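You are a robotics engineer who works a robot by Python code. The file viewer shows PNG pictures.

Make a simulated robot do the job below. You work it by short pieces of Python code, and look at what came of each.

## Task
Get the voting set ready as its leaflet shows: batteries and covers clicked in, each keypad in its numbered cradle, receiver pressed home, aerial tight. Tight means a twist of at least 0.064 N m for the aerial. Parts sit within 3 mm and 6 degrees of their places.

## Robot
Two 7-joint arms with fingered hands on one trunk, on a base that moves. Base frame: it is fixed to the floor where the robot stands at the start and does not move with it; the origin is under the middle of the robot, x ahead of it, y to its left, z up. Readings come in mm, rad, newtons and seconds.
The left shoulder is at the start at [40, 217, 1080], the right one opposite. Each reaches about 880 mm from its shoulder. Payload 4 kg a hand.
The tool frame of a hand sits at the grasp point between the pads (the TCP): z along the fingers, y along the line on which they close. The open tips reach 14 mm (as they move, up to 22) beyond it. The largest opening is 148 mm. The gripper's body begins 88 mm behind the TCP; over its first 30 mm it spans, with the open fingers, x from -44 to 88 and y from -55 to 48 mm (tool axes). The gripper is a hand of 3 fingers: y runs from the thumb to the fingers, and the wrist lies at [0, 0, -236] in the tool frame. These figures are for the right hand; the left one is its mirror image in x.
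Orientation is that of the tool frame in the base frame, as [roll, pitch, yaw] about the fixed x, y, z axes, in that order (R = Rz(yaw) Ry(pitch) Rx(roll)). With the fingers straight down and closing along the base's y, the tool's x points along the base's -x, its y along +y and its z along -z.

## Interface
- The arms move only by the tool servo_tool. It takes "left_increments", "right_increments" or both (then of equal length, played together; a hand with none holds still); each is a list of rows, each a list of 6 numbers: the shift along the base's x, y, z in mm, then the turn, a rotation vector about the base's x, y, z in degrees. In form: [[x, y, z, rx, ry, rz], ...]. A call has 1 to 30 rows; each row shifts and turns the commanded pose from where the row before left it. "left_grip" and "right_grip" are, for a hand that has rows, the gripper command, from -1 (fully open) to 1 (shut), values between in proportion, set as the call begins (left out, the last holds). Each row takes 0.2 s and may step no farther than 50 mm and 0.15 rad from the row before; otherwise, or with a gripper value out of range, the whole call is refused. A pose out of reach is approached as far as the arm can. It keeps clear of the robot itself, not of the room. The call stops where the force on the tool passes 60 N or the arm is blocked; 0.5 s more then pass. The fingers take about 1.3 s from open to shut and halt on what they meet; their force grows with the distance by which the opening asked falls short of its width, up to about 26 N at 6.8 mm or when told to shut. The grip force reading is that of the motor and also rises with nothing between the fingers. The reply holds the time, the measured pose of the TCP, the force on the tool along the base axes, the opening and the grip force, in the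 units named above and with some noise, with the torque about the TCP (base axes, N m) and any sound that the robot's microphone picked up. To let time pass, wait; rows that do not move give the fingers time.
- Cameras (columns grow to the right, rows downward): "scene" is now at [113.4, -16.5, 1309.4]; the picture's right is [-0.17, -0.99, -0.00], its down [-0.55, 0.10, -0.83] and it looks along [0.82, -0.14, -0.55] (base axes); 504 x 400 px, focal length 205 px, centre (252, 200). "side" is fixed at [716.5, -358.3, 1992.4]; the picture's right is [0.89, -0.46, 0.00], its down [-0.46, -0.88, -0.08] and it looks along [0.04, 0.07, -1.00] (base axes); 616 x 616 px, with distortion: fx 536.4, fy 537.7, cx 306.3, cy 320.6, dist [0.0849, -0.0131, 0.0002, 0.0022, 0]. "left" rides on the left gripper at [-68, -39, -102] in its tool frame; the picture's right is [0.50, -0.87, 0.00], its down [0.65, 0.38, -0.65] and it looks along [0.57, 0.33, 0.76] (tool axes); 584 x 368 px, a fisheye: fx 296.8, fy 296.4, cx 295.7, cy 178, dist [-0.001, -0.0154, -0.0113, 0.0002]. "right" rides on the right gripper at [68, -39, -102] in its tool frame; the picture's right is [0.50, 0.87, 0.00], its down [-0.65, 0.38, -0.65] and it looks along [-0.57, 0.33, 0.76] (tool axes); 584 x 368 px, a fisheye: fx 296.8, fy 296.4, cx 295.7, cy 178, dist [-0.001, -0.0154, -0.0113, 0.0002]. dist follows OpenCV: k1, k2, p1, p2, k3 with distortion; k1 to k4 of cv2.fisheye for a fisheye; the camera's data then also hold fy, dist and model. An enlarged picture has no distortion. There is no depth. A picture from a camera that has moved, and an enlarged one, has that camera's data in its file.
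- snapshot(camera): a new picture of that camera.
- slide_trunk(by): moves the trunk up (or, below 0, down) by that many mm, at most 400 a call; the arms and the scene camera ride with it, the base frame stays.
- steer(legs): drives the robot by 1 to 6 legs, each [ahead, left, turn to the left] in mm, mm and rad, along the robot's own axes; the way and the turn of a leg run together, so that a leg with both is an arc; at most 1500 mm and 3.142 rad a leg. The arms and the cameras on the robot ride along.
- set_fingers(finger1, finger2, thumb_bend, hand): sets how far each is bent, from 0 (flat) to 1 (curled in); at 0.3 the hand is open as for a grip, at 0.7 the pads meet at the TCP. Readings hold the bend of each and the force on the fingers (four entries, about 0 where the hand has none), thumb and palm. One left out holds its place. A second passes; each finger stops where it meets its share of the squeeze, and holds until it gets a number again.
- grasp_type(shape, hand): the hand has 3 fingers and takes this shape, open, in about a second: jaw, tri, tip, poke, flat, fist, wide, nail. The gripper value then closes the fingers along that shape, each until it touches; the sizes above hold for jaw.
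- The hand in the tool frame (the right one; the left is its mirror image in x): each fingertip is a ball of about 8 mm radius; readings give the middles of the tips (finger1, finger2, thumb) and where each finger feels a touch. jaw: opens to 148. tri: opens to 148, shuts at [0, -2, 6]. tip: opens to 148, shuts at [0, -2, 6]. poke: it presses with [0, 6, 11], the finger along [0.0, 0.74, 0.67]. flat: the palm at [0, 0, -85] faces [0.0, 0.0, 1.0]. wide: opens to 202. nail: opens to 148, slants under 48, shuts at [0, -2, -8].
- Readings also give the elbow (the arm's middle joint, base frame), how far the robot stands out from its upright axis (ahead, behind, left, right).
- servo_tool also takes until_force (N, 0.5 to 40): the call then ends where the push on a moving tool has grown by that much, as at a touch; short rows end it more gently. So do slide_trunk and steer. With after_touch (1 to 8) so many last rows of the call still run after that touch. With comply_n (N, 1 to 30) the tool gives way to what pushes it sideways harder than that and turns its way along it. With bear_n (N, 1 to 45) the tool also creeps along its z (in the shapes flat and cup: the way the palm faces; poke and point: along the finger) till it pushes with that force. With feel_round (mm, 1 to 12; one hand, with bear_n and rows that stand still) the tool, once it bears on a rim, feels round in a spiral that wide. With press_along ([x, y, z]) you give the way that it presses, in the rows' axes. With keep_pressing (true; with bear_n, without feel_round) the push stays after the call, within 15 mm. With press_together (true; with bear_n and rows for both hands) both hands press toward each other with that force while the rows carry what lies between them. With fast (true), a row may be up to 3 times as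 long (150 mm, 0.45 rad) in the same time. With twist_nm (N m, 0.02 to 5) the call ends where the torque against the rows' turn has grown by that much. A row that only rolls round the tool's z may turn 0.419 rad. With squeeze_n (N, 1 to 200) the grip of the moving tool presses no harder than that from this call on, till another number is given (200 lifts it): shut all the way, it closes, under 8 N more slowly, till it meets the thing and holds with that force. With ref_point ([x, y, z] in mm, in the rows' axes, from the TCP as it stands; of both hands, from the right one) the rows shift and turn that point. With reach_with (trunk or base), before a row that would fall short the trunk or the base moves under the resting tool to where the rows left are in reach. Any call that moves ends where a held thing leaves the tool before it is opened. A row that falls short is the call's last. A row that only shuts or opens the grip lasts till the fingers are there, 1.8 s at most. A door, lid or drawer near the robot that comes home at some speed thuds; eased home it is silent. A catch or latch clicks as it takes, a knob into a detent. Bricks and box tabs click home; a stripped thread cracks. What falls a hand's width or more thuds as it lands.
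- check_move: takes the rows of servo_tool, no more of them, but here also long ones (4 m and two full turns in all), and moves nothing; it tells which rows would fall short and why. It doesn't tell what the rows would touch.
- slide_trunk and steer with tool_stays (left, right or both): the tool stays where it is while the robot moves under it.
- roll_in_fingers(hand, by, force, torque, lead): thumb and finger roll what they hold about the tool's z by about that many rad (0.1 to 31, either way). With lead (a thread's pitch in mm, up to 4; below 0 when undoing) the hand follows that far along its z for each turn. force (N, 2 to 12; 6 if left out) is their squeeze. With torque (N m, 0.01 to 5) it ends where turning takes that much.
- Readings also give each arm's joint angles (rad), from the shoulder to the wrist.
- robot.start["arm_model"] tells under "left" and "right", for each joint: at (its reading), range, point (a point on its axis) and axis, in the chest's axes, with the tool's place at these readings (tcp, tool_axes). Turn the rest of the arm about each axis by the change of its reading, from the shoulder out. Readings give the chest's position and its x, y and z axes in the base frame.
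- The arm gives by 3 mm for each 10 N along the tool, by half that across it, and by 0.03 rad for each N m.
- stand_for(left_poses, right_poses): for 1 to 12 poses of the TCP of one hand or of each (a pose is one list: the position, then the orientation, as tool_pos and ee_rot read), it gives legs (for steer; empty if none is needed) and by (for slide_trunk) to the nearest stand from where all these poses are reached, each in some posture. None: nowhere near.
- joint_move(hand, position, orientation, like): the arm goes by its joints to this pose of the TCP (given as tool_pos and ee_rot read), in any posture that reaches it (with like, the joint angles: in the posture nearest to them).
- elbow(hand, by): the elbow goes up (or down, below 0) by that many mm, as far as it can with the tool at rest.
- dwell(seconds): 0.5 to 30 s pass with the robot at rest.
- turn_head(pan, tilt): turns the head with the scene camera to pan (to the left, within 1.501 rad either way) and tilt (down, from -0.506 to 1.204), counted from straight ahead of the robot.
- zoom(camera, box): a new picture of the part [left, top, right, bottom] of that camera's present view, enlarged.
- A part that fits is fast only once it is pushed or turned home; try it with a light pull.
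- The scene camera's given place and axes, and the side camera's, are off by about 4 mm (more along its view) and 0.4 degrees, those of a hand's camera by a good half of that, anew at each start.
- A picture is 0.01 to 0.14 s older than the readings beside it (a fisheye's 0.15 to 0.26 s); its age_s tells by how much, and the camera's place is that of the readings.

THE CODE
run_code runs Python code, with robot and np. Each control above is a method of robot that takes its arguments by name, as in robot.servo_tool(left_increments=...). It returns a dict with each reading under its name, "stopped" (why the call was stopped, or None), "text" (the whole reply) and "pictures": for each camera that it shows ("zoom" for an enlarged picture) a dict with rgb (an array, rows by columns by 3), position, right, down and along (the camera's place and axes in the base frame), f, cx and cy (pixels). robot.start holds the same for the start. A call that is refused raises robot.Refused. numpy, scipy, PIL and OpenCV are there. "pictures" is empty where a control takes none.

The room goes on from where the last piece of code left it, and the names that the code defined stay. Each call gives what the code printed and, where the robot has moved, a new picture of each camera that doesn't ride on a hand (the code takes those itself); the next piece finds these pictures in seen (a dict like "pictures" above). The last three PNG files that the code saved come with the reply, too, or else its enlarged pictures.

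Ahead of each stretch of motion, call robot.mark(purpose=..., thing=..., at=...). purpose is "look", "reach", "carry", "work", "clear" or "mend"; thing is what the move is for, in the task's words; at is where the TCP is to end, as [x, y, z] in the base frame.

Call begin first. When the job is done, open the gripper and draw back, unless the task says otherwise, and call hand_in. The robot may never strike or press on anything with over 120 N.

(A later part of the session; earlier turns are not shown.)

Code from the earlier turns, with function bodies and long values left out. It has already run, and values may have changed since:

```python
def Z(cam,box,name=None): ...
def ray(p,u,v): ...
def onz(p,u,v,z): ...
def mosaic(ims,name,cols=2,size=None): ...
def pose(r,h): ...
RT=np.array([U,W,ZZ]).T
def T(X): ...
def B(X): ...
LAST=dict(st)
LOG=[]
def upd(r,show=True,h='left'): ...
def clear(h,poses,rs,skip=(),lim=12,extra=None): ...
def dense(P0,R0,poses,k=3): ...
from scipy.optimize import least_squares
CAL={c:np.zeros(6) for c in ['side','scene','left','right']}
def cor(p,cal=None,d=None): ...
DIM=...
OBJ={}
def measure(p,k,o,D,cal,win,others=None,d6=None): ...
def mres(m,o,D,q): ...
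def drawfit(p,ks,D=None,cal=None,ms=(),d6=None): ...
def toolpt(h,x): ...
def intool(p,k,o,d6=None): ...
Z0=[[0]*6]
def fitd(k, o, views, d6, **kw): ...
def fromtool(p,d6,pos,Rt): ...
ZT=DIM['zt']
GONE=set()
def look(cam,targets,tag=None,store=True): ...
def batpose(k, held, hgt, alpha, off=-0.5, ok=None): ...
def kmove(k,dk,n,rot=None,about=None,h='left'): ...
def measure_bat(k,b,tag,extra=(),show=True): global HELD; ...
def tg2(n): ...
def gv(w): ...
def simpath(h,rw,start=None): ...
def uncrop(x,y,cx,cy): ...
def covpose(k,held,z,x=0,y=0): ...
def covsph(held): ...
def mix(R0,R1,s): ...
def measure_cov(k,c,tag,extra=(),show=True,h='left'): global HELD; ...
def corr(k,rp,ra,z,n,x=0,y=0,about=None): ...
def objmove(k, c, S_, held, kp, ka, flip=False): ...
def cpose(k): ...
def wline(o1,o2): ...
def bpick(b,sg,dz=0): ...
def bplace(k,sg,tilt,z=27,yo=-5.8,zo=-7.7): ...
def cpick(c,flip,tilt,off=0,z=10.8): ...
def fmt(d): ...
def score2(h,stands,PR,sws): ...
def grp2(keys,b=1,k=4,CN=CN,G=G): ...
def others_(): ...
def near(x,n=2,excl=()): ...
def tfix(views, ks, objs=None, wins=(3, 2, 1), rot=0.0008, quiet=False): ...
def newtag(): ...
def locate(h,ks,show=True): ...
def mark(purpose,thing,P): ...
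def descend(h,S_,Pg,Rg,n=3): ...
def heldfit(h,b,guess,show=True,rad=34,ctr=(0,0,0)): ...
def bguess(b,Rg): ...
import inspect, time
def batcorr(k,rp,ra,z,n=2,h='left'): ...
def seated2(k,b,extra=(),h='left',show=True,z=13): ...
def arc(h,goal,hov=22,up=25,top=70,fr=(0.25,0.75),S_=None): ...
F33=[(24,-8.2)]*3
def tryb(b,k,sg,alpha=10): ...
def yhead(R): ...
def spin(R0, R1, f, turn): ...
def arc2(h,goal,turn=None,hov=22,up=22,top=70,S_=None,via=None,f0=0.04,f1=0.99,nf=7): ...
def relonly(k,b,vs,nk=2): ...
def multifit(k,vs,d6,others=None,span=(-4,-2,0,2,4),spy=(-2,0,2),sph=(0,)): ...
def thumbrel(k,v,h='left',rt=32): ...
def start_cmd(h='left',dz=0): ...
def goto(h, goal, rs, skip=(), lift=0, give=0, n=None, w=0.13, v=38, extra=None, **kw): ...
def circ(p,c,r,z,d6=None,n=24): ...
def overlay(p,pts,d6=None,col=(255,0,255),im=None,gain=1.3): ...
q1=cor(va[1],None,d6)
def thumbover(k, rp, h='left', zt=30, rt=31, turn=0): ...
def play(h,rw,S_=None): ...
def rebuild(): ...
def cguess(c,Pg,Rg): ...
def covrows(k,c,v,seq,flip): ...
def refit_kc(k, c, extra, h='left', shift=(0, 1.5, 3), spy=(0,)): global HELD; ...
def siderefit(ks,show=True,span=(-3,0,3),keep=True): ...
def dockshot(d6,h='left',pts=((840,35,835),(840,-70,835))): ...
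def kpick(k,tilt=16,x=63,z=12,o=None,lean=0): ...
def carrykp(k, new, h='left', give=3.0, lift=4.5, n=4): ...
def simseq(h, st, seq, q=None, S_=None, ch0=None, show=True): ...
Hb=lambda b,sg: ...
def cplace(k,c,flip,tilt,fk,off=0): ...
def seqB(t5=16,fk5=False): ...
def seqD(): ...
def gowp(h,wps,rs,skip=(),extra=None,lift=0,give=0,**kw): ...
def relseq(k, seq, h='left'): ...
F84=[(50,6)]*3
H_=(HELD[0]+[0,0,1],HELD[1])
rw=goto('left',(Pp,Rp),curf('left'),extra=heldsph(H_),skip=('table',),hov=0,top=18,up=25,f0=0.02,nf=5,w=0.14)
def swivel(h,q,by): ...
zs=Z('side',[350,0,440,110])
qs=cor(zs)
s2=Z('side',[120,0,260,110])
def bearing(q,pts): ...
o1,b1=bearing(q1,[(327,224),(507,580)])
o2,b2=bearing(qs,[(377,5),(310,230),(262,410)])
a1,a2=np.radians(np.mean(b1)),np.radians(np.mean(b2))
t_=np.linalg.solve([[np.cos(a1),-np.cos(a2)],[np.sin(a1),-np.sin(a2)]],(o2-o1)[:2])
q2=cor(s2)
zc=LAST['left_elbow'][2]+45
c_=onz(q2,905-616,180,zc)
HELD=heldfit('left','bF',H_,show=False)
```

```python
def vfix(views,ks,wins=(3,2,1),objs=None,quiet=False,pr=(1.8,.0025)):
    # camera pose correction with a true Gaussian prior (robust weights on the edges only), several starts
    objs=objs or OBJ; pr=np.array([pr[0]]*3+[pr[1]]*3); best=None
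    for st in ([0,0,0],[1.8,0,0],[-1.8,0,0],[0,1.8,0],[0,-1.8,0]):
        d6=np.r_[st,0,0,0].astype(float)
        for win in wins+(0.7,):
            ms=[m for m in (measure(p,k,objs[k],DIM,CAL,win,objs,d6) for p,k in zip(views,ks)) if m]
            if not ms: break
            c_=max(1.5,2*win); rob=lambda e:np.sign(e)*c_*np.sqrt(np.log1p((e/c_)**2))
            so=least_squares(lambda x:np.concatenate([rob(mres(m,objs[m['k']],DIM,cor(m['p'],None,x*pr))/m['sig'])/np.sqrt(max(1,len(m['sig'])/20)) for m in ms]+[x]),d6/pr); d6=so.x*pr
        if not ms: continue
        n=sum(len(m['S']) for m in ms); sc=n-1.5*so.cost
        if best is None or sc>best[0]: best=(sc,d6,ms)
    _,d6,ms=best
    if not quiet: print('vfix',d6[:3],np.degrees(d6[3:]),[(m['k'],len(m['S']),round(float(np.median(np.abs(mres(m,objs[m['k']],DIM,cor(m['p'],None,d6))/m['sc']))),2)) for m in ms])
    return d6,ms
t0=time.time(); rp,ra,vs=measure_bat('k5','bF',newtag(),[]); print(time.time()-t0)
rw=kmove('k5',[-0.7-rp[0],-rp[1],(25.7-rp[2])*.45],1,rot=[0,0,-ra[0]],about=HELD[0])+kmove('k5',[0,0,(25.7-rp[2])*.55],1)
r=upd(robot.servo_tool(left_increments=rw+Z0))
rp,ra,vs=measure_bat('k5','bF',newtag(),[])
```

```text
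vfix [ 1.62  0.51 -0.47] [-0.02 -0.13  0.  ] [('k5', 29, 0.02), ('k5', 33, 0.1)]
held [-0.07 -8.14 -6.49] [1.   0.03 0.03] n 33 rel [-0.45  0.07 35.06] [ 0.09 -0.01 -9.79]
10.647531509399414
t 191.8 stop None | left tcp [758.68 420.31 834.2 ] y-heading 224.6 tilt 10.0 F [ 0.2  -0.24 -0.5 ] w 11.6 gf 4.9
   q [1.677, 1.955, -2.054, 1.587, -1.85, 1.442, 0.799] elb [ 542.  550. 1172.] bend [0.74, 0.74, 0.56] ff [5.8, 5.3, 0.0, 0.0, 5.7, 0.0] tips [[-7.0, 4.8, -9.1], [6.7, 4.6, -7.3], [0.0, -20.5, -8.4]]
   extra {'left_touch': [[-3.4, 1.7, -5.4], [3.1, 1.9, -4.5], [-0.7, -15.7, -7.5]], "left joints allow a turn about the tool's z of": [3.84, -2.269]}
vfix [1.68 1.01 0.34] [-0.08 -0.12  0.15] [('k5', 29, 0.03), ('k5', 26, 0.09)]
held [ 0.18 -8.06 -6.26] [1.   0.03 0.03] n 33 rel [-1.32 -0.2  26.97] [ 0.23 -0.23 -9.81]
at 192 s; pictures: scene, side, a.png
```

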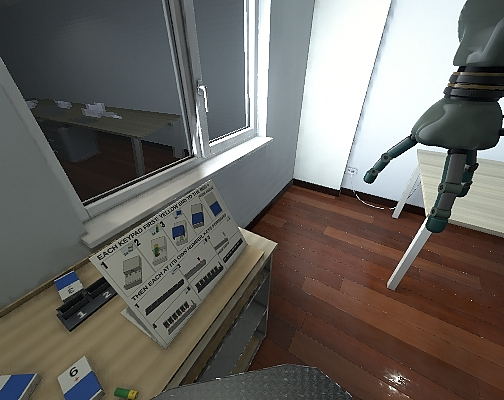

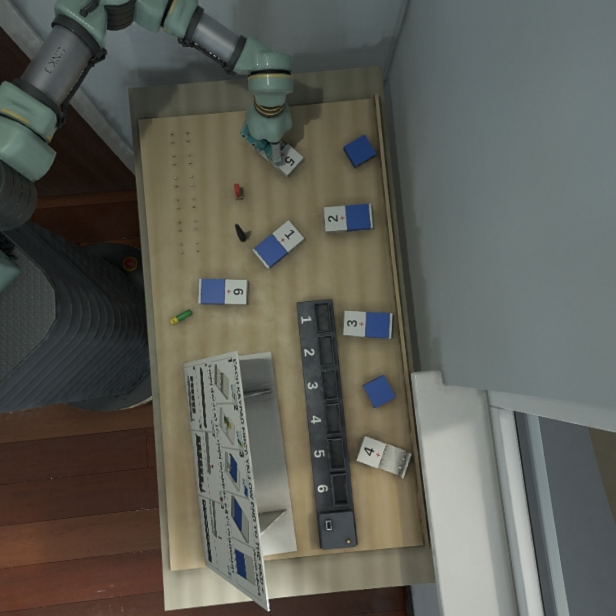

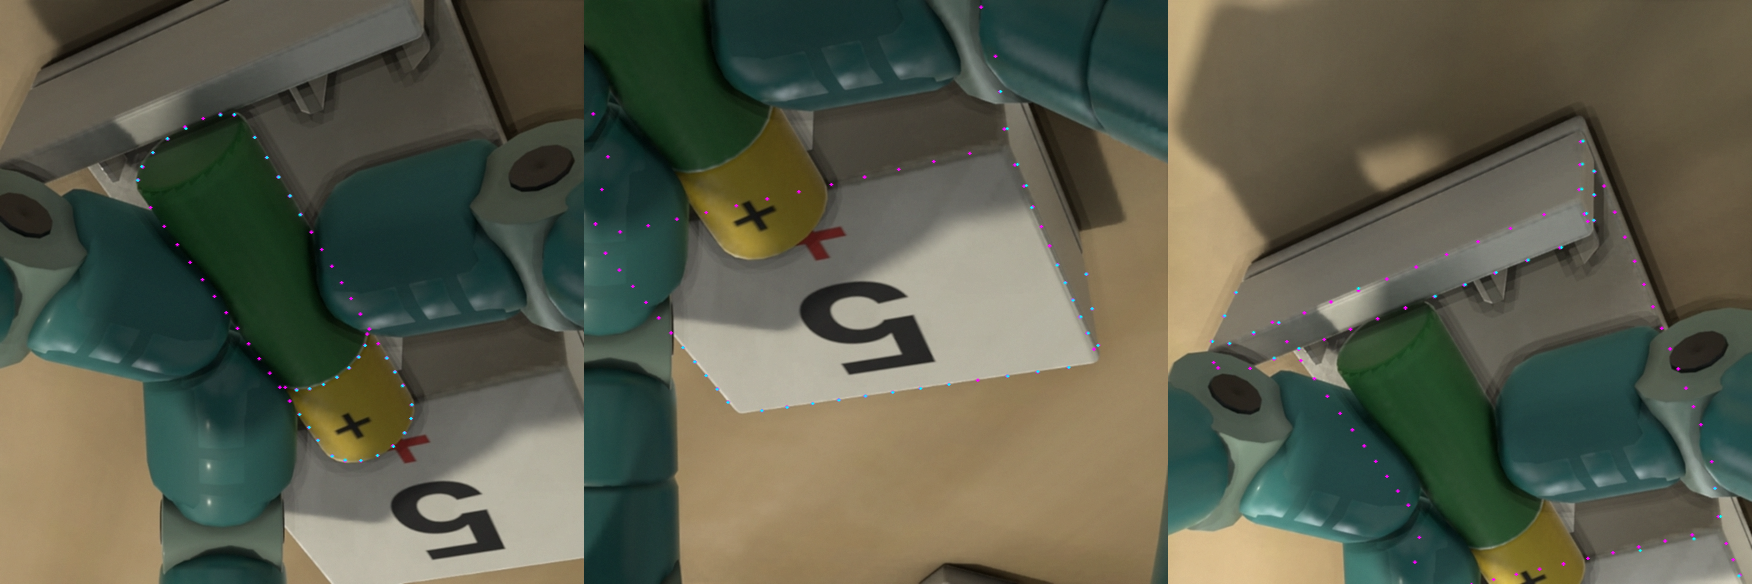

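```python
d0=np.array([0.6,0.2,-1.3]); rw0=kmove('k5',d0,1); rw=thumbover('k5',rp+d0,zt=30.5); print(np.round(rw,1))
allr=rw0+rw+kmove('k5',[0,0,-13],2); ps=play('left',allr); print(clear('left',dense(*pose(LAST,'left'),ps),F33,skip=('k5','table'))); c=robot.check_move(left_increments=allr); print(c['text'].split('\n')[0]); simpath('left',allr)
mark('work','battery in keypad 5',ps[-1][0])
r=upd(robot.servo_tool(left_increments=rw0+Z0+Z0+rw+Z0,left_grip=gv(33)))
vs=seated2('k5','bF',[],z=18); t_=thumbrel('k5',vs[0],rt=31); print(t_)
```

```text
[[  0.    0.    9.7   0.    0.    0. ]
 [ -8.1  -3.5   1.7   0.    0.    0. ]
 [-12.2  -5.3   0.    0.    0.    0. ]]
{}
every row is in reach
  sim: q end [ 1.68  1.97 -2.07  1.68 -1.88  1.42  0.89] max err 0.0 elbow end [ 539.  555. 1171.] w range 551.0 557.0 zmin 1171.0 leaf 439
t 193.5 stop None | left tcp [745.21 404.76 842.6 ] y-heading 224.6 tilt 9.9 F [ 0.5   0.09 -0.1 ] w 32.1 gf 0.0
   q [1.667, 1.984, -2.011, 1.695, -1.899, 1.471, 0.876] elb [ 532.  553. 1175.] bend [0.66, 0.66, 0.54] ff [0.0, 0.0, 0.1, 0.0, 0.0, 0.0] tips [[-20.8, 12.7, -8.1], [21.4, 12.0, -7.9], [-0.2, -25.5, -8.1]]
   extra {"left joints allow a turn about the tool's z of": [3.84, -2.618]}
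vfix [ 1.73 -0.01  0.62] [ 0.13 -0.18  0.01] [('k5', 47, 0.02), ('k5', 23, 0.03), ('k5', 43, 0.03)]
battery in bay [-0.5  -0.36 18.81] [-0.02  1.42 -0.  ] 13
[-0.02  1.12 28.86]
at 193 s; pictures: scene, side, a.png
```

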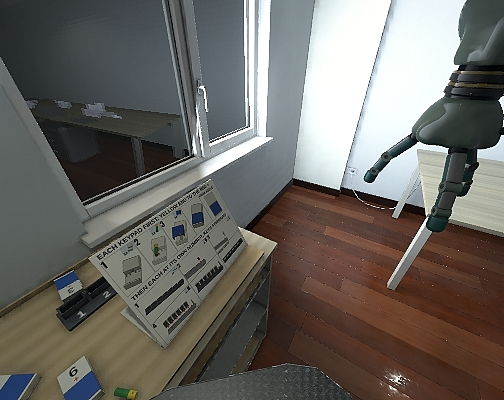

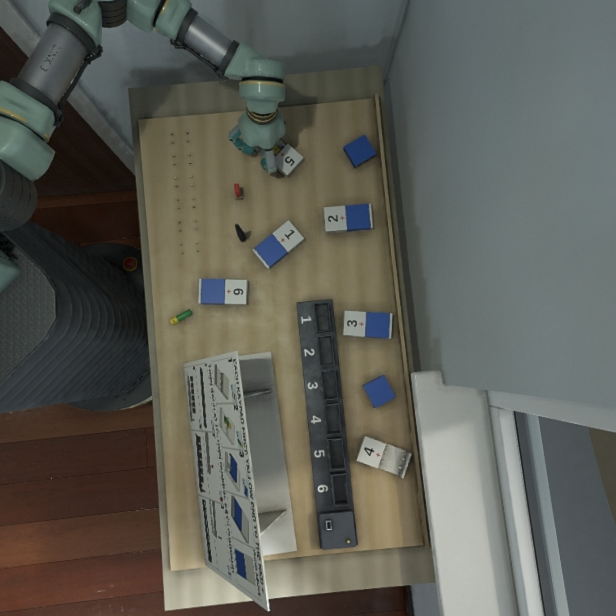

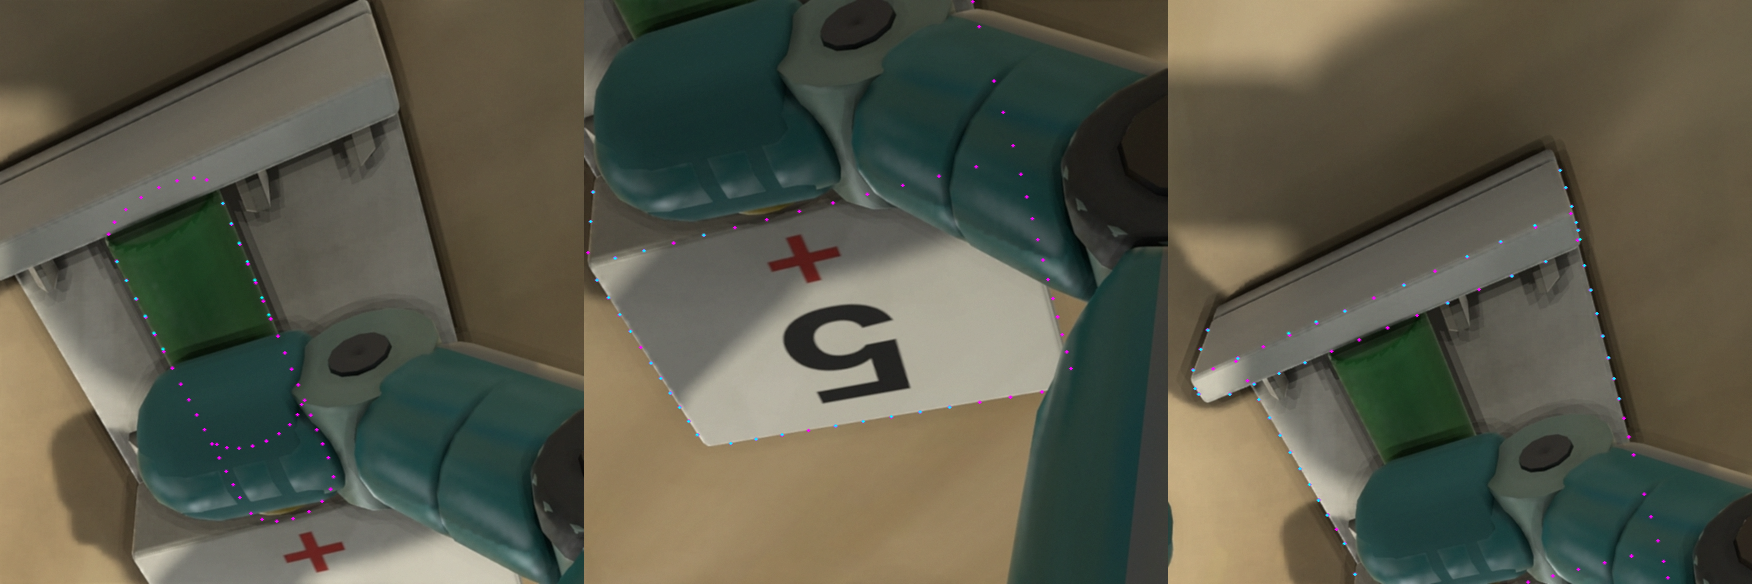

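```python
r=upd(robot.servo_tool(left_increments=kmove('k5',[0,0,-23],6)+kmove('k5',[0,0,30],1),until_force=13,after_touch=1))
vs=seated2('k5','bF',[])
```

```text
t 196.8 stop None | left tcp [744.76 402.64 862.  ] y-heading 224.3 tilt 9.9 F [-0.89  0.07  0.3 ] w 33.6 gf 0.0
   q [1.607, 1.99, -1.923, 1.716, -1.897, 1.511, 0.869] elb [ 530.  558. 1182.] bend [0.66, 0.66, 0.54] ff [0.1, 0.1, 0.0, 0.0, 0.1, 0.0] tips [[-20.8, 12.7, -8.1], [21.4, 12.0, -7.9], [-0.2, -25.5, -8.1]]
   extra {"left joints allow a turn about the tool's z of": [3.84, -2.618], 'a touch in row 6; it went on from row 7': '', 'heard': 'snap'}
vfix [-3.26 -0.04  1.87] [ 0.33 -0.61  0.52] [('k5', 44, 0.03), ('k5', 20, 0.05), ('k5', 48, 0.04)]
battery in bay [-0.21  0.   11.09] [-0.41  0.47 -0.  ] 32
at 197 s; pictures: scene, side, a.png
```

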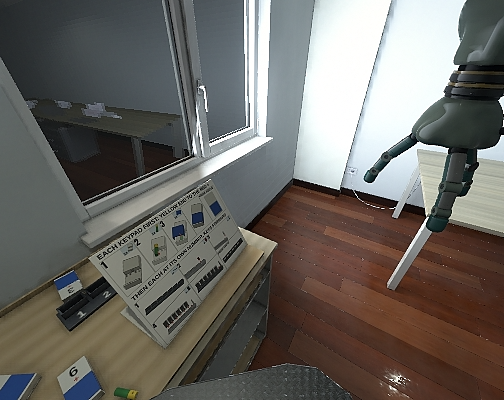

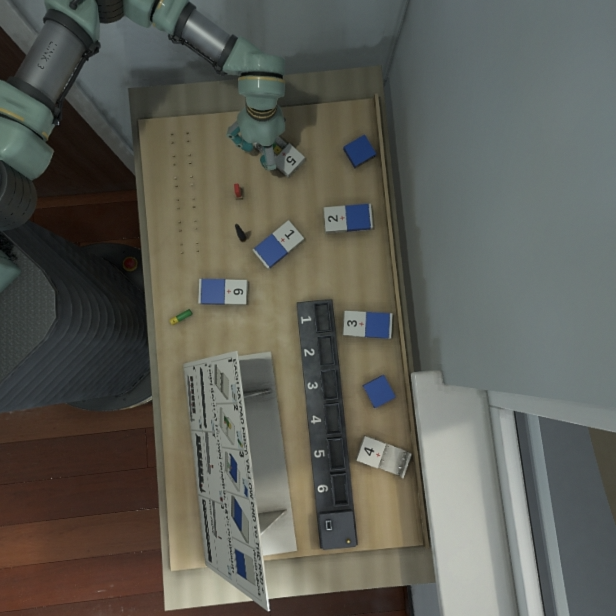

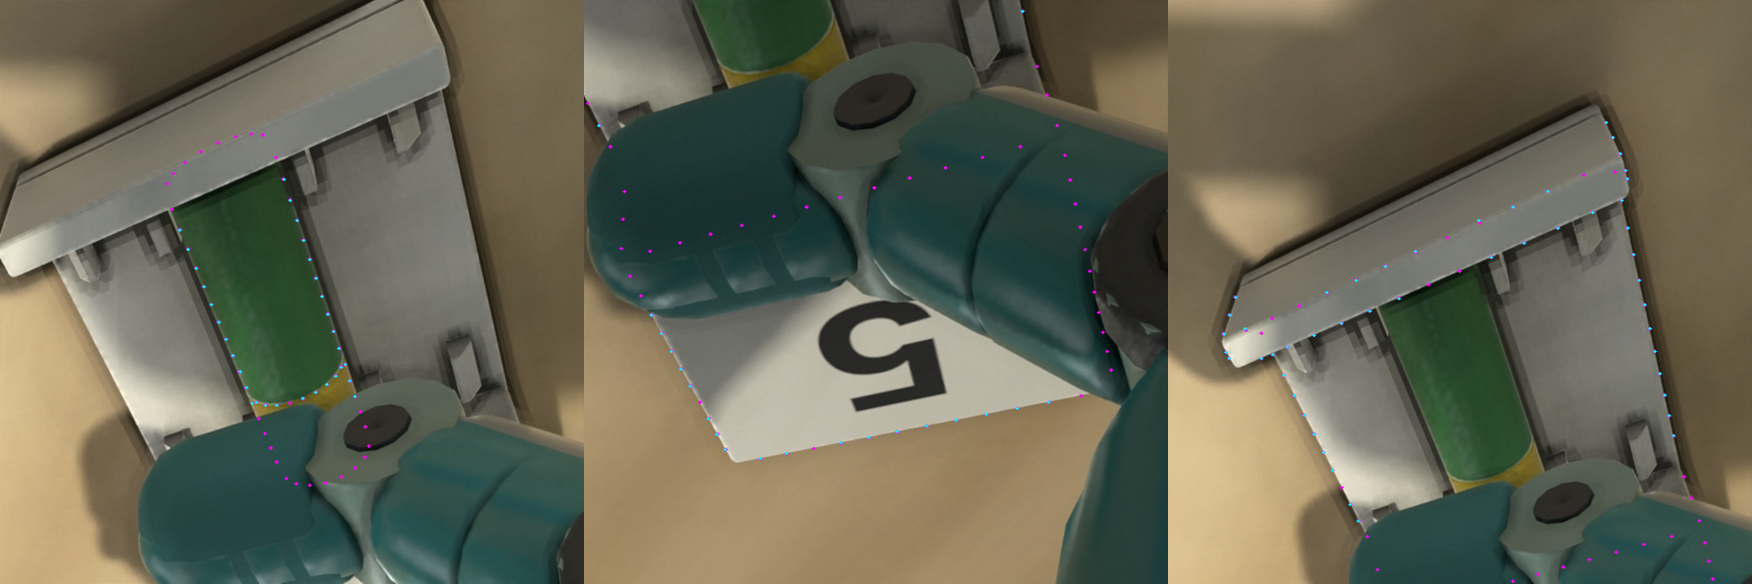

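```python
L=[L for L in LOG if abs(L['time']-186.9)<0.1][0]; P,R=pose(L,'left')
for z in (915,930,945):
    print(z,[ (R.T@(onz(qs,u_,v_,z)-P)).round(0).tolist() for u_,v_ in [(202,470),(210,515),(138,541),(150,480)]])
Pg,Rg=cpick('cC',0,16,6,z=12.5); print(T(Pg),clear('left',[(Pg,Rg)],[(41.5,6),(46,6),(64.7,6)],skip=('table',)))
Ph=Pg+B([-6,0,0]); rw=goto('left',(Ph,Rg),F84,skip=('table',),top=14,up=8,f0=0.06,nf=5,hov=26,w=0.14); print(np.round(rw,1))
```

```text
915 [[-97.0, -34.0, -101.0], [-93.0, -50.0, -101.0], [-66.0, -49.0, -101.0], [-79.0, -30.0, -101.0]]
930 [[-92.0, -40.0, -116.0], [-88.0, -56.0, -116.0], [-61.0, -55.0, -116.0], [-74.0, -36.0, -116.0]]
945 [[-87.0, -47.0, -131.0], [-83.0, -63.0, -131.0], [-57.0, -61.0, -131.0], [-69.0, -43.0, -131.0]]
[967.98 386.12 835.83] {'rail': (-0.7, 0, 2), 'wall': (13.2, 0, 34), 'cC': (0.1, 0, 1)}
16 rows; clear {'wall': (19.2, 47, 34)}
  chk: every row is in reach
  sim: q end [ 1.4   1.44 -1.95  0.68 -1.23  1.31 -1.6 ] max err 0.0 elbow end [ 669.  423. 1173.] w range 423.0 558.0 zmin 1173.0 leaf 414
[[  1.7  -0.8   5.4   0.3  -0.8  -3.9]
 [  8.2  -4.1   4.9   0.4  -1.5  -6.6]
 [ 20.2 -10.    3.2   0.3  -1.8  -7.7]
 [ 16.6  -8.2   0.5   0.1  -1.8  -7.7]
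 [ 13.5  -6.7   0.   -0.2  -1.8  -7.7]
 [ 13.6  -6.7   0.   -0.4  -1.8  -7.7]
 [ 13.8  -6.8   0.   -0.7  -1.7  -7.7]
 [ 13.8  -6.8   0.   -0.8  -1.6  -7.7]
 [ 13.8  -6.8   0.   -1.1  -1.5  -7.7]
 [ 13.8  -6.8   0.   -1.2  -1.4  -7.7]
 [ 13.9  -6.8   0.   -1.5  -1.1  -7.7]
 [ 13.8  -6.8  -0.   -1.5  -1.1  -7.7]
 [ 14.6  -7.2  -0.   -1.7  -0.6  -7.7]
 [ 14.   -6.9  -0.1  -1.7  -0.6  -7.7]
 [  7.9  -3.9  -1.1  -1.2  -0.4  -5.3]
 [  2.2  -1.1 -13.   -0.2  -0.   -0.9]]
at 197 s; pictures: scene, side
```

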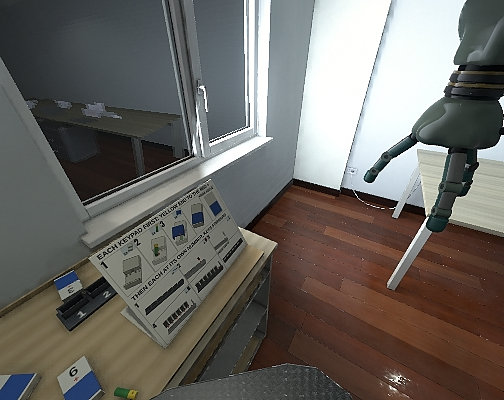

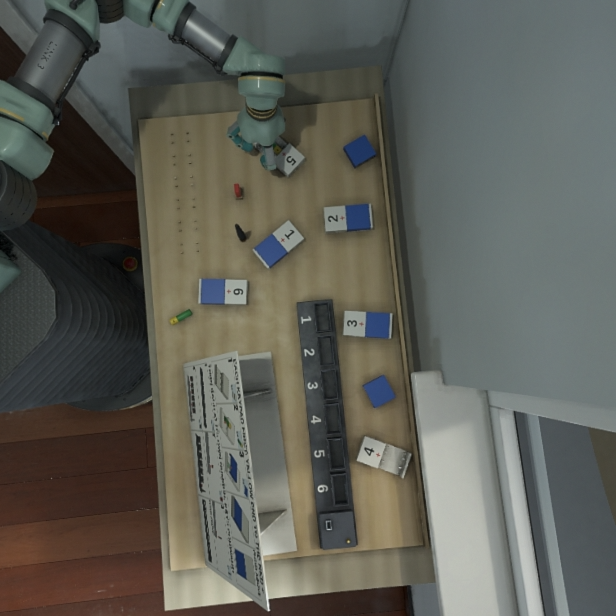

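```python
rw[0][2]+=6; rw[1][2]+=2; rw[-3][2]-=4; rw[-2][2]-=4
mark('reach','cover for keypad 5',Pg)
r=upd(robot.servo_tool(left_increments=rw,left_grip=gv(82),squeeze_n=15))
r=upd(robot.set_fingers(finger1=.517,finger2=.495,thumb_bend=.4,hand='left'))
siderefit(['k5'],show=False)
S_=locate('left',['cC','k5']); print('tool',T(S_[0]),'goal',T(Pg),yhead(S_[1]),yhead(Rg))
```

```text
t 200.8 stop None | left tcp [963.33 387.9  860.2 ] y-heading 114.7 tilt 16.0 F [ 0.13 -0.59 -0.5 ] w 82.4 gf 0.1
   q [1.328, 1.44, -1.88, 0.665, -1.225, 1.312, -1.621] elb [ 667.  420. 1173.] bend [0.48, 0.48, 0.48] ff [0.0, 0.0, 0.0, 0.0, 0.0, 0.0] tips [[-43.1, 24.5, 5.5], [42.4, 23.2, 5.6], [-0.7, -49.6, 6.4]]
   extra {"left joints allow a turn about the tool's z of": [1.396, -4.538]}
t 201.6 stop None | left tcp [963.32 387.68 860.  ] y-heading 114.7 tilt 15.8 F [ 0.04 -0.63  0.1 ] w 78.8 gf 0.0
   q [1.326, 1.44, -1.88, 0.663, -1.225, 1.314, -1.621] elb [ 669.  420. 1174.] bend [0.51, 0.49, 0.42] ff [0.0, 0.1, 0.0, 0.0, 0.0, 0.0] tips [[-37.7, 21.9, 6.7], [40.7, 23.2, 5.7], [0.9, -63.9, 5.4]]
   extra {'left_mean force': [-0.1, -0.02, 0.01], 'right_mean force': [-0.07, 0.08, 0.0]}
k5 [771.93 426.24 311.61] moved [ 3.58  1.13 -1.01] 69
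tfix [ 0.98 -1.66  0.46] [0.01 0.01 0.01] [('cC', 50, 0.12), ('k5', 47, 0.22)]
tool [964.23 385.88 859.21] goal [967.98 386.12 835.83] 114.610781420762 114.64377141998939
at 202 s; pictures: scene, side, a.png
```

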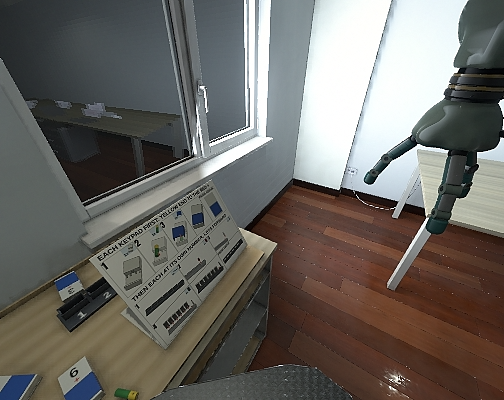

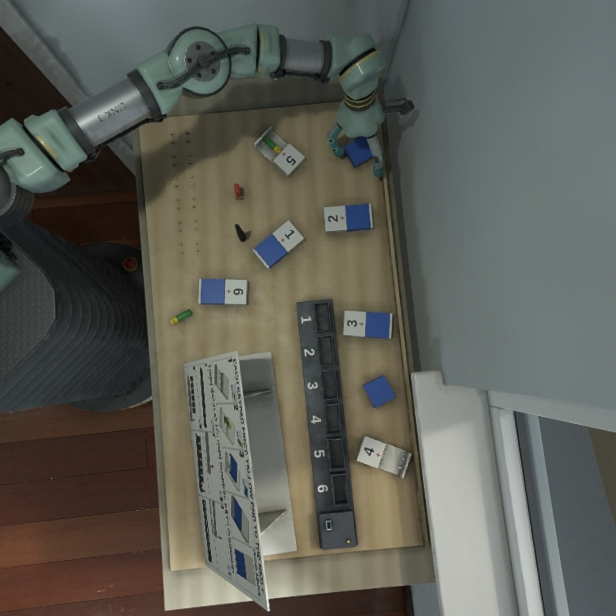

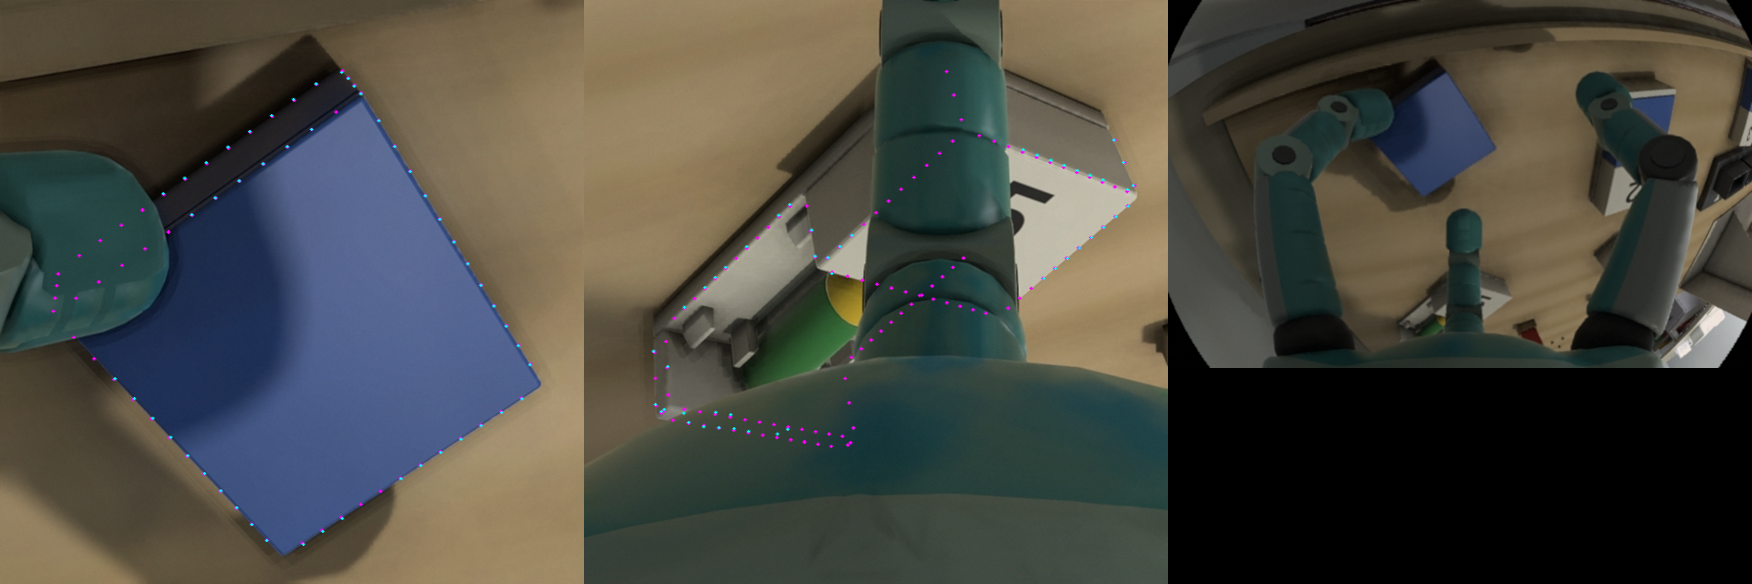

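```python
Pg2=Pg+Rg[:,0]*1.7
r=upd(robot.servo_tool(left_increments=descend('left',S_,Pg2,Rg,n=3)+Z0,until_force=3))
S_=locate('left',['cC','k5'],show=False); print('tool',T(S_[0]),'goal',T(Pg2))
if np.linalg.norm(S_[0]-Pg2)<2.8 and max(LAST['left_finger forces'])<0.5:
    r=upd(robot.set_fingers(finger1=.575,finger2=.575,hand='left'))
    HELD=heldfit('left','cC',cguess('cC',*S_),rad=44,ctr=(0,0,9)); print(HELD)
else: locate('left',['cC','k5'])
```

```text
t 203.4 stop None | left tcp [963.89 387.59 837.8 ] y-heading 114.5 tilt 16.2 F [ 0.04 -0.09  0.3 ] w 78.8 gf 0.0
   q [1.216, 1.401, -1.869, 0.609, -1.096, 1.258, -1.665] elb [ 672.  410. 1157.] bend [0.51, 0.49, 0.42] ff [0.0, 0.1, 0.0, 0.0, 0.0, 0.0] tips [[-37.7, 21.9, 6.7], [40.7, 23.2, 5.7], [0.9, -63.9, 5.4]]
   extra {"left joints allow a turn about the tool's z of": [1.222, -4.712]}
tfix [ 1.52 -2.51 -0.13] [ 0.16  0.06 -0.02] [('cC', 53, 0.12), ('k5', 33, 0.24)]
tool [965.75 385.16 836.56] goal [966.44 385.41 835.83]
t 204.6 stop None | left tcp [963.89 387.59 837.8 ] y-heading 114.5 tilt 16.2 F [-0.5  -0.63 -0.4 ] w 71.7 gf 5.9
   q [1.216, 1.401, -1.869, 0.609, -1.096, 1.258, -1.665] elb [ 672.  410. 1157.] bend [0.56, 0.53, 0.42] ff [5.9, 6.0, 0.0, 0.0, 0.0, 0.0] tips [[-29.0, 18.1, 6.9], [36.0, 16.3, 7.2], [0.9, -63.9, 5.4]]
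   extra {'left_mean force': [-0.17, -0.23, 0.04], 'left_touch': [[-23.7, 17.0, 5.8], [29.9, 16.7, 6.8], None], 'right_mean force': [-0.02, 0.06, -0.06]}
no edges cC
held [-2.35 16.19 19.58] [-0.21  0.93 -0.3 ] n 0 change [ -0.    0.1   1.5 -12.3  -1.9  11.1]
(array([-2.35, 16.19, 19.58]), array([[-0.21,  0.96, -0.19],
       [ 0.93,  0.14, -0.34],
       [-0.3 , -0.24, -0.92]]))
at 205 s; pictures: scene, side, a.png
```

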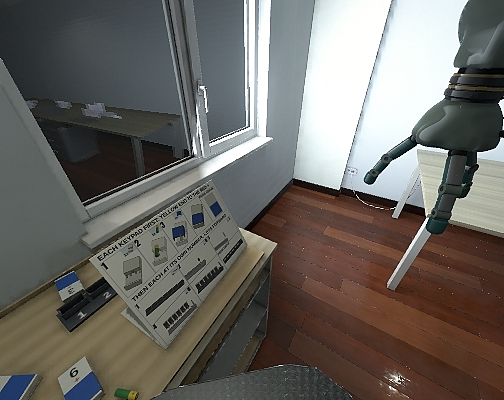

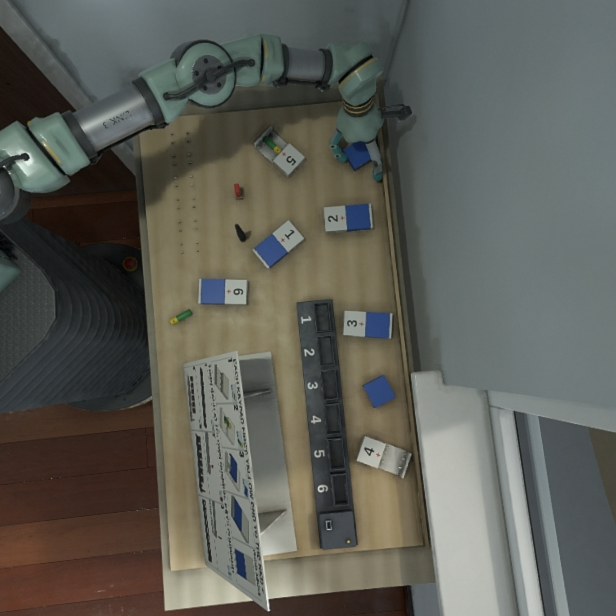

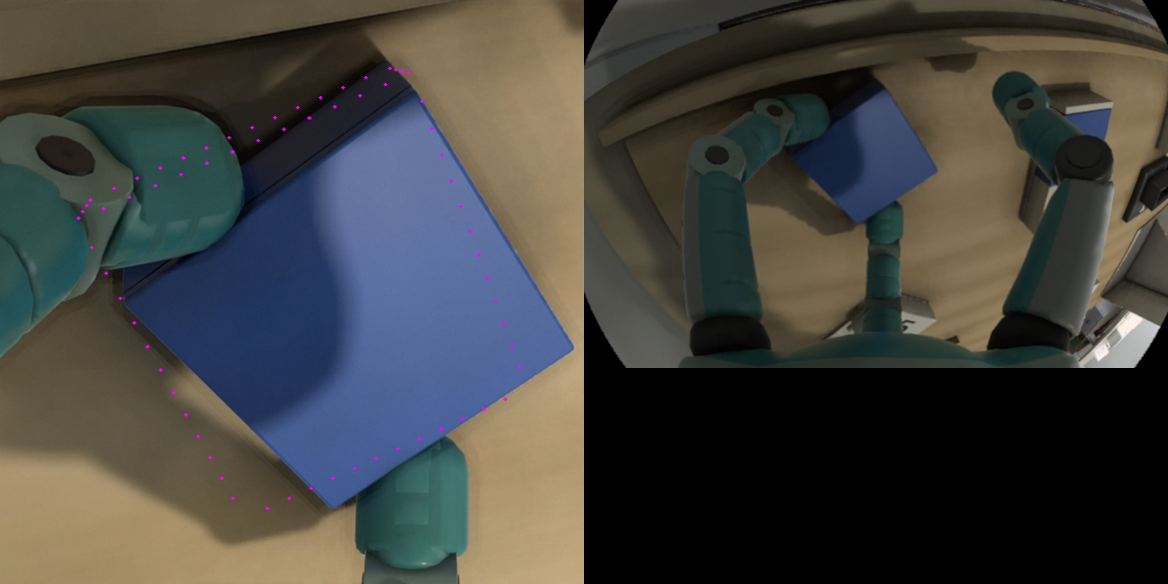

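```python
def heldmulti(h,c,guess,dxs=(0,),dys=(-4,-2,0,2),rad=46,ctr=(0,0,9),show=True):
    tag=newtag(); vs,full=look(h,[('held',toolpt(h,guess[0]+guess[1]@np.array(ctr,float)),rad)],tag); best=None
    for dx in dxs:
        for dy in dys:
            o0=fromtool(vs[0],None,guess[0]+[dx,dy,0],guess[1])
            try: o,ms=fitd(c,o0,vs,np.zeros(6),wins=(2.5,1.5,1,0.6),prior=[3,3,2,2,2,1.5],quiet=True)
            except Exception: continue
            n=len(ms[0]['S']) if ms else 0
            if best is None or n>best[0]: best=(n,o,ms)
    n,o,ms=best; H=intool(vs[0],c,o); print('held',H[0],H[1][:,0],'n',n,o)
    if show: mosaic([drawfit(vs[0],{c:o},ms=ms),full],'a.png')
    return H
G_=cguess('cC',*S_); G_=(np.array([3.1,G_[0][1],G_[0][2]]),G_[1]); print(G_[0])
HELD=heldmulti('left','cC',G_,dys=(-5,-3,-1,1)); GONE.add('cC'); rebuild()
tm=np.mean([t for t in LAST['left_touch'][:2]],0); print('pinch in cover frame',HELD[1].T@(tm-HELD[0]))
```

```text
[ 3.1  16.47 21.06]
held [ 1.65 11.26 22.14] [ 0.02  0.96 -0.27] n 41 [960.71 390.53 812.87 115.83   0.79   0.99]
pinch in cover frame [ 9.63  1.56 13.75]
at 205 s; pictures: a.png
```

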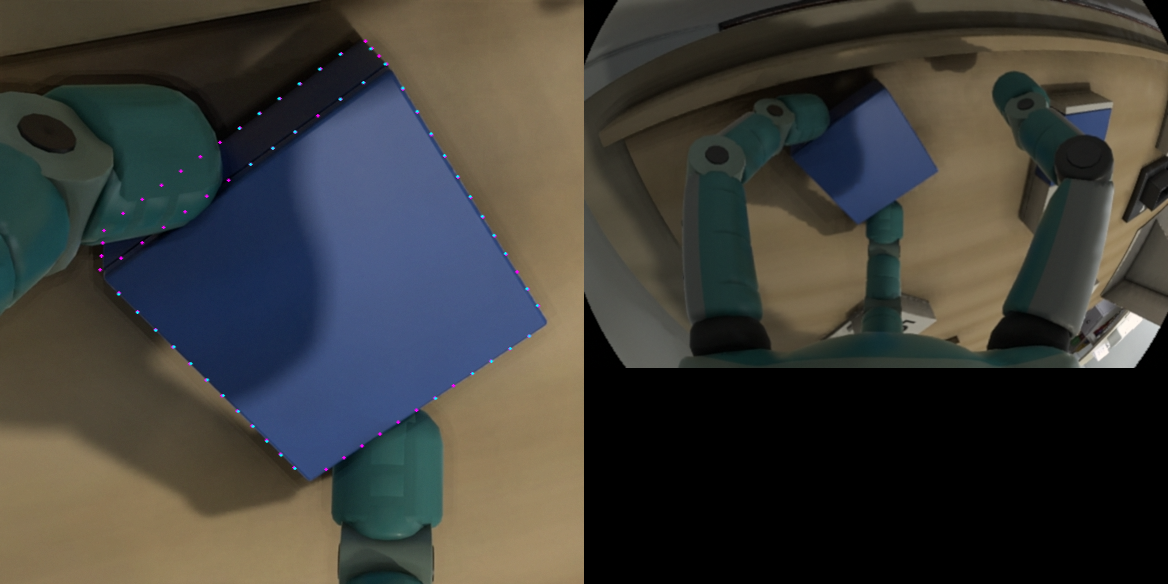

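```python
Pa,Ra=objmove('k5','cC',None,HELD,(3,0,28),(0,-4.3,0),flip=True); Pb,Rb=objmove('k5','cC',None,HELD,(-3,0,28),(0,4.3,0))
FH3=[(34,6),(40,6),(64,6)]
rwa=goto('left',(Pa,Ra),FH3,extra=covsph(HELD),skip=('table',),hov=0,top=12,up=26,f0=0,nf=3); simpath('left',rwa+kmove('k5',[0,0,-22],3,rot=[0,4.3,0]))
rwb=goto('left',(Pb,Rb),FH3,extra=covsph(HELD),skip=('table',),hov=0,top=12,up=26,f0=0.0,nf=7,turn=197,w=0.145); simpath('left',rwb+kmove('k5',[0,0,-22],3,rot=[0,-4.3,0])); print(np.round(rwb,1))
```

```text
8 rows; clear {'rail': (9.3, 0, 1), 'wall': (18.6, 0, 34), 'k5h': (8.2, 23, 36), 'k5e': (8.6, 23, 42)}
  chk: every row is in reach
  sim: q end [ 1.39  2.1  -1.9   1.8  -1.69  0.87 -0.64] max err 0.0 elbow end [ 496.  577. 1219.] w range 423.0 578.0 zmin 1171.0 leaf 413
  sim: q end [ 1.36  2.04 -1.94  1.76 -1.73  0.87 -0.59] max err 0.0 elbow end [ 518.  567. 1217.] w range 423.0 578.0 zmin 1171.0 leaf 413
27 rows; clear {'rail': (9.6, 0, 1), 'wall': (18.8, 0, 34), 'k5h': (8.6, 80, 42), 'k5e': (8.2, 80, 36)}
  chk: every row is in reach
  sim: q end [ 1.44  1.75 -1.85  1.57 -2.16  1.82  2.38] max err 0.0 elbow end [ 604.  508. 1196.] w range 425.0 518.0 zmin 1172.0 leaf 394
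  sim: q end [ 1.47  1.77 -1.94  1.59 -2.09  1.64  2.45] max err 0.0 elbow end [ 597.  515. 1194.] w range 425.0 518.0 zmin 1172.0 leaf 394
[[ -1.8   1.2  18.2  -0.   -0.    0. ]
 [ -4.9   3.3  11.3  -0.1  -0.1   5.1]
 [ -5.8   3.9   4.2  -0.1  -0.1   8. ]
 [ -6.2   4.2   2.8  -0.1  -0.1   8. ]
 [ -6.4   4.4   1.5  -0.1  -0.1   8. ]
 [ -6.5   4.4   0.6  -0.1  -0.1   8. ]
 [ -6.6   4.5   0.   -0.1  -0.1   8. ]
 [ -6.9   4.7   0.   -0.1  -0.1   8. ]
 [ -6.8   4.6   0.   -0.   -0.1   8. ]
 [ -6.8   4.6   0.   -0.   -0.1   8. ]
 [ -6.8   4.6   0.   -0.   -0.1   8. ]
 [ -6.8   4.6   0.    0.   -0.1   8. ]
 [ -6.8   4.6   0.    0.   -0.1   8. ]
 [ -6.8   4.6   0.    0.1  -0.1   8. ]
 [ -6.8   4.6   0.    0.1  -0.1   8. ]
 [ -6.8   4.6   0.    0.1  -0.1   8. ]
 [ -6.8   4.6   0.    0.1  -0.1   8. ]
 [ -6.8   4.6   0.    0.1  -0.1   8. ]
 [ -6.8   4.6   0.    0.1  -0.1   8. ]
 [ -6.8   4.6   0.    0.1  -0.    8. ]
 [ -6.8   4.6   0.    0.1  -0.    8. ]
 [ -6.7   4.5   0.2   0.1   0.    8. ]
 [ -6.7   4.5   0.6   0.1   0.    8. ]
 [ -6.6   4.5   0.6   0.1   0.    8. ]
 [ -6.6   4.4   0.5   0.1   0.    8. ]
 [ -4.7   3.2  -1.2   0.1   0.    5.6]
 [ -1.9   1.3 -12.7   0.    0.    1.5]]
at 205 s; pictures: scene, side
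```

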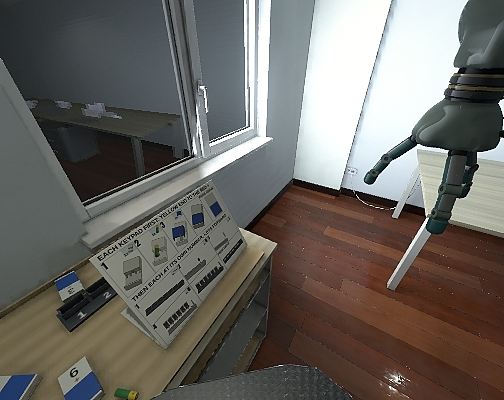

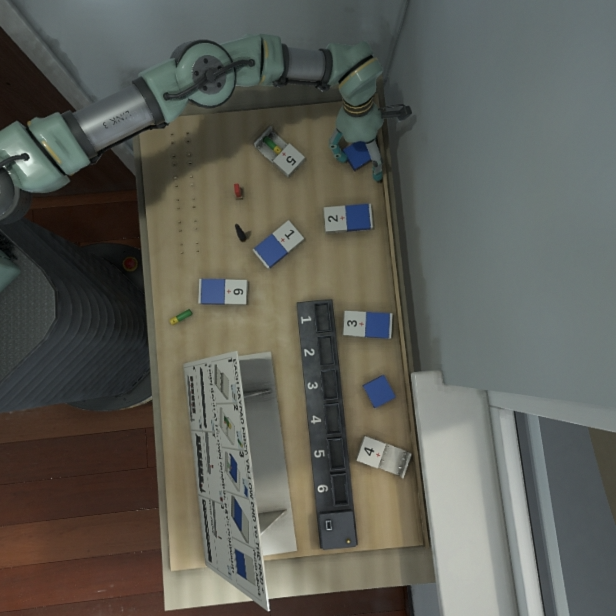

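```python
mark('carry','cover onto keypad 5',objmove('k5','cC',None,HELD,(0,0,5.3),(0,0,0))[0])
r=upd(robot.servo_tool(left_increments=rwb+Z0))
HELD=heldmulti('left','cC',HELD,dys=(-2,0,2),show=False)
rp,ra,vs=measure_cov('k5','cC',newtag(),['k2'])
```

```text
t 210.6 stop None | left tcp [768.32 428.5  864.  ] y-heading 310.3 tilt 19.9 F [-0.37 -0.15  0.9 ] w 72.9 gf 6.0
   q [1.471, 1.756, -1.852, 1.573, -2.185, 1.859, 2.358] elb [ 601.  505. 1188.] bend [0.56, 0.52, 0.42] ff [6.1, 6.2, 0.1, 0.0, 0.1, 0.0] tips [[-27.4, 19.0, 6.3], [36.4, 16.9, 6.8], [0.9, -63.9, 5.4]]
   extra {'left_touch': [[-23.9, 19.6, 5.8], [31.1, 17.0, 6.8], None], "left joints allow a turn about the tool's z of": [5.411, -0.698]}
held [ 3.35 13.   22.42] [ 0.08  0.96 -0.29] n 36 [773.77 426.8  838.18 -44.56   3.29  -0.14]
vfix [-0.14  1.5  -0.38] [-0.1  -0.04 -0.14] [('k5', 17, 0.01), ('k5', 22, 0.04), ('k2', 80, 0.2)]
held [ 3.38 13.08 22.44] n 32 rel [ 1.57  2.36 27.29] [ 3.71  3.17 -0.31]
at 211 s; pictures: scene, side, a.png
```

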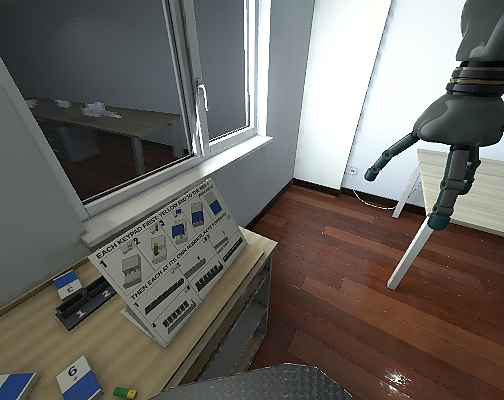

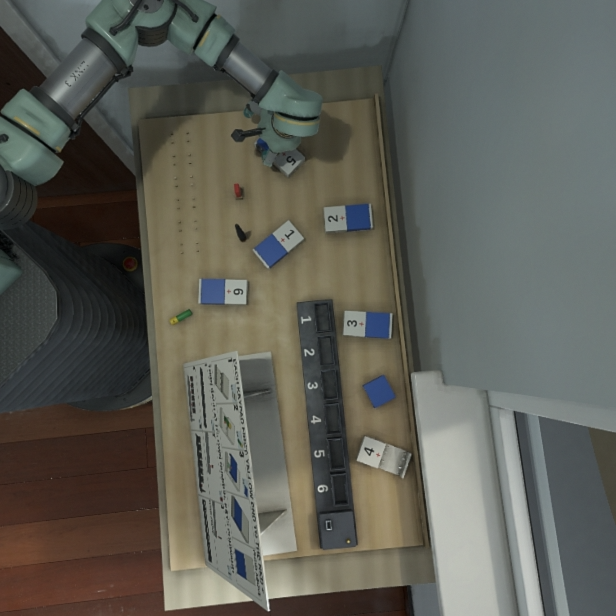

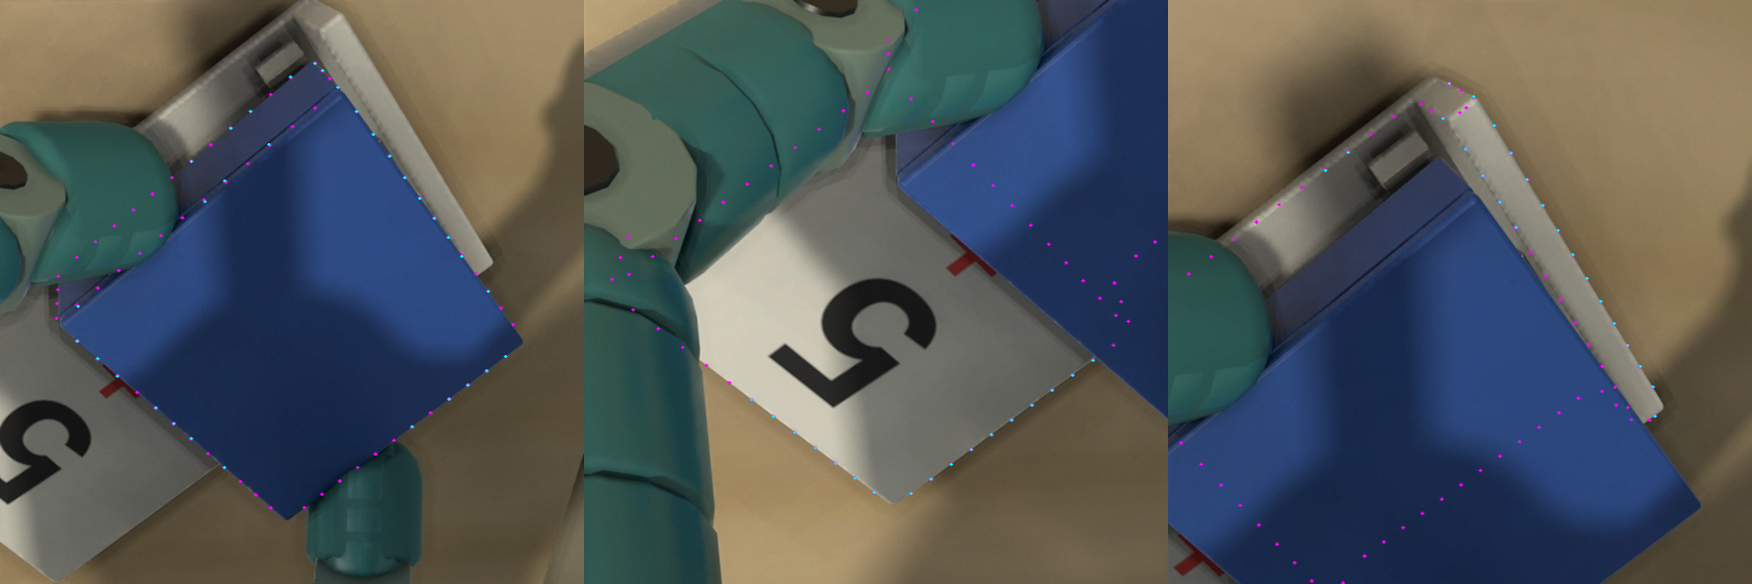

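```python
rw=covrows('k5','cC',vs[0],[(-2.8,0,27,4.4),(-3.0,0,24.5,4.5),(-3.0,0,21.9,4.5)],False); print(np.round(rw,2))
r=upd(robot.servo_tool(left_increments=rw+Z0))
rp,ra,vs=measure_cov('k5','cC',newtag(),[])
```

```text
[[-3.41  3.   -0.2   1.26  0.16 -3.73]
 [-0.05  0.15 -2.49  0.09  0.03  0.  ]
 [ 0.    0.   -2.6   0.    0.    0.  ]]
t 211.5 stop None | left tcp [762.67 430.75 856.9 ] y-heading 306.5 tilt 21.1 F [ 0.58 -0.09  0.7 ] w 72.9 gf 6.3
   q [1.449, 1.754, -1.859, 1.606, -2.21, 1.843, 2.342] elb [ 600.  506. 1192.] bend [0.56, 0.52, 0.42] ff [6.2, 6.2, 0.0, 0.0, 0.1, 0.0] tips [[-27.4, 19.0, 6.3], [36.4, 16.9, 6.8], [0.9, -63.9, 5.4]]
   extra {'left_touch': [[-23.1, 18.8, 6.1], [31.0, 16.6, 6.9], None], "left joints allow a turn about the tool's z of": [5.411, -0.698]}
vfix [-0.24  1.93  0.35] [ 0.02  0.01 -0.  ] [('k5', 23, 0.02)]
held [ 3.43 12.84 22.33] n 39 rel [-3.39  0.35 20.78] [-0.15  5.1   0.1 ]
at 212 s; pictures: scene, side, a.png
```

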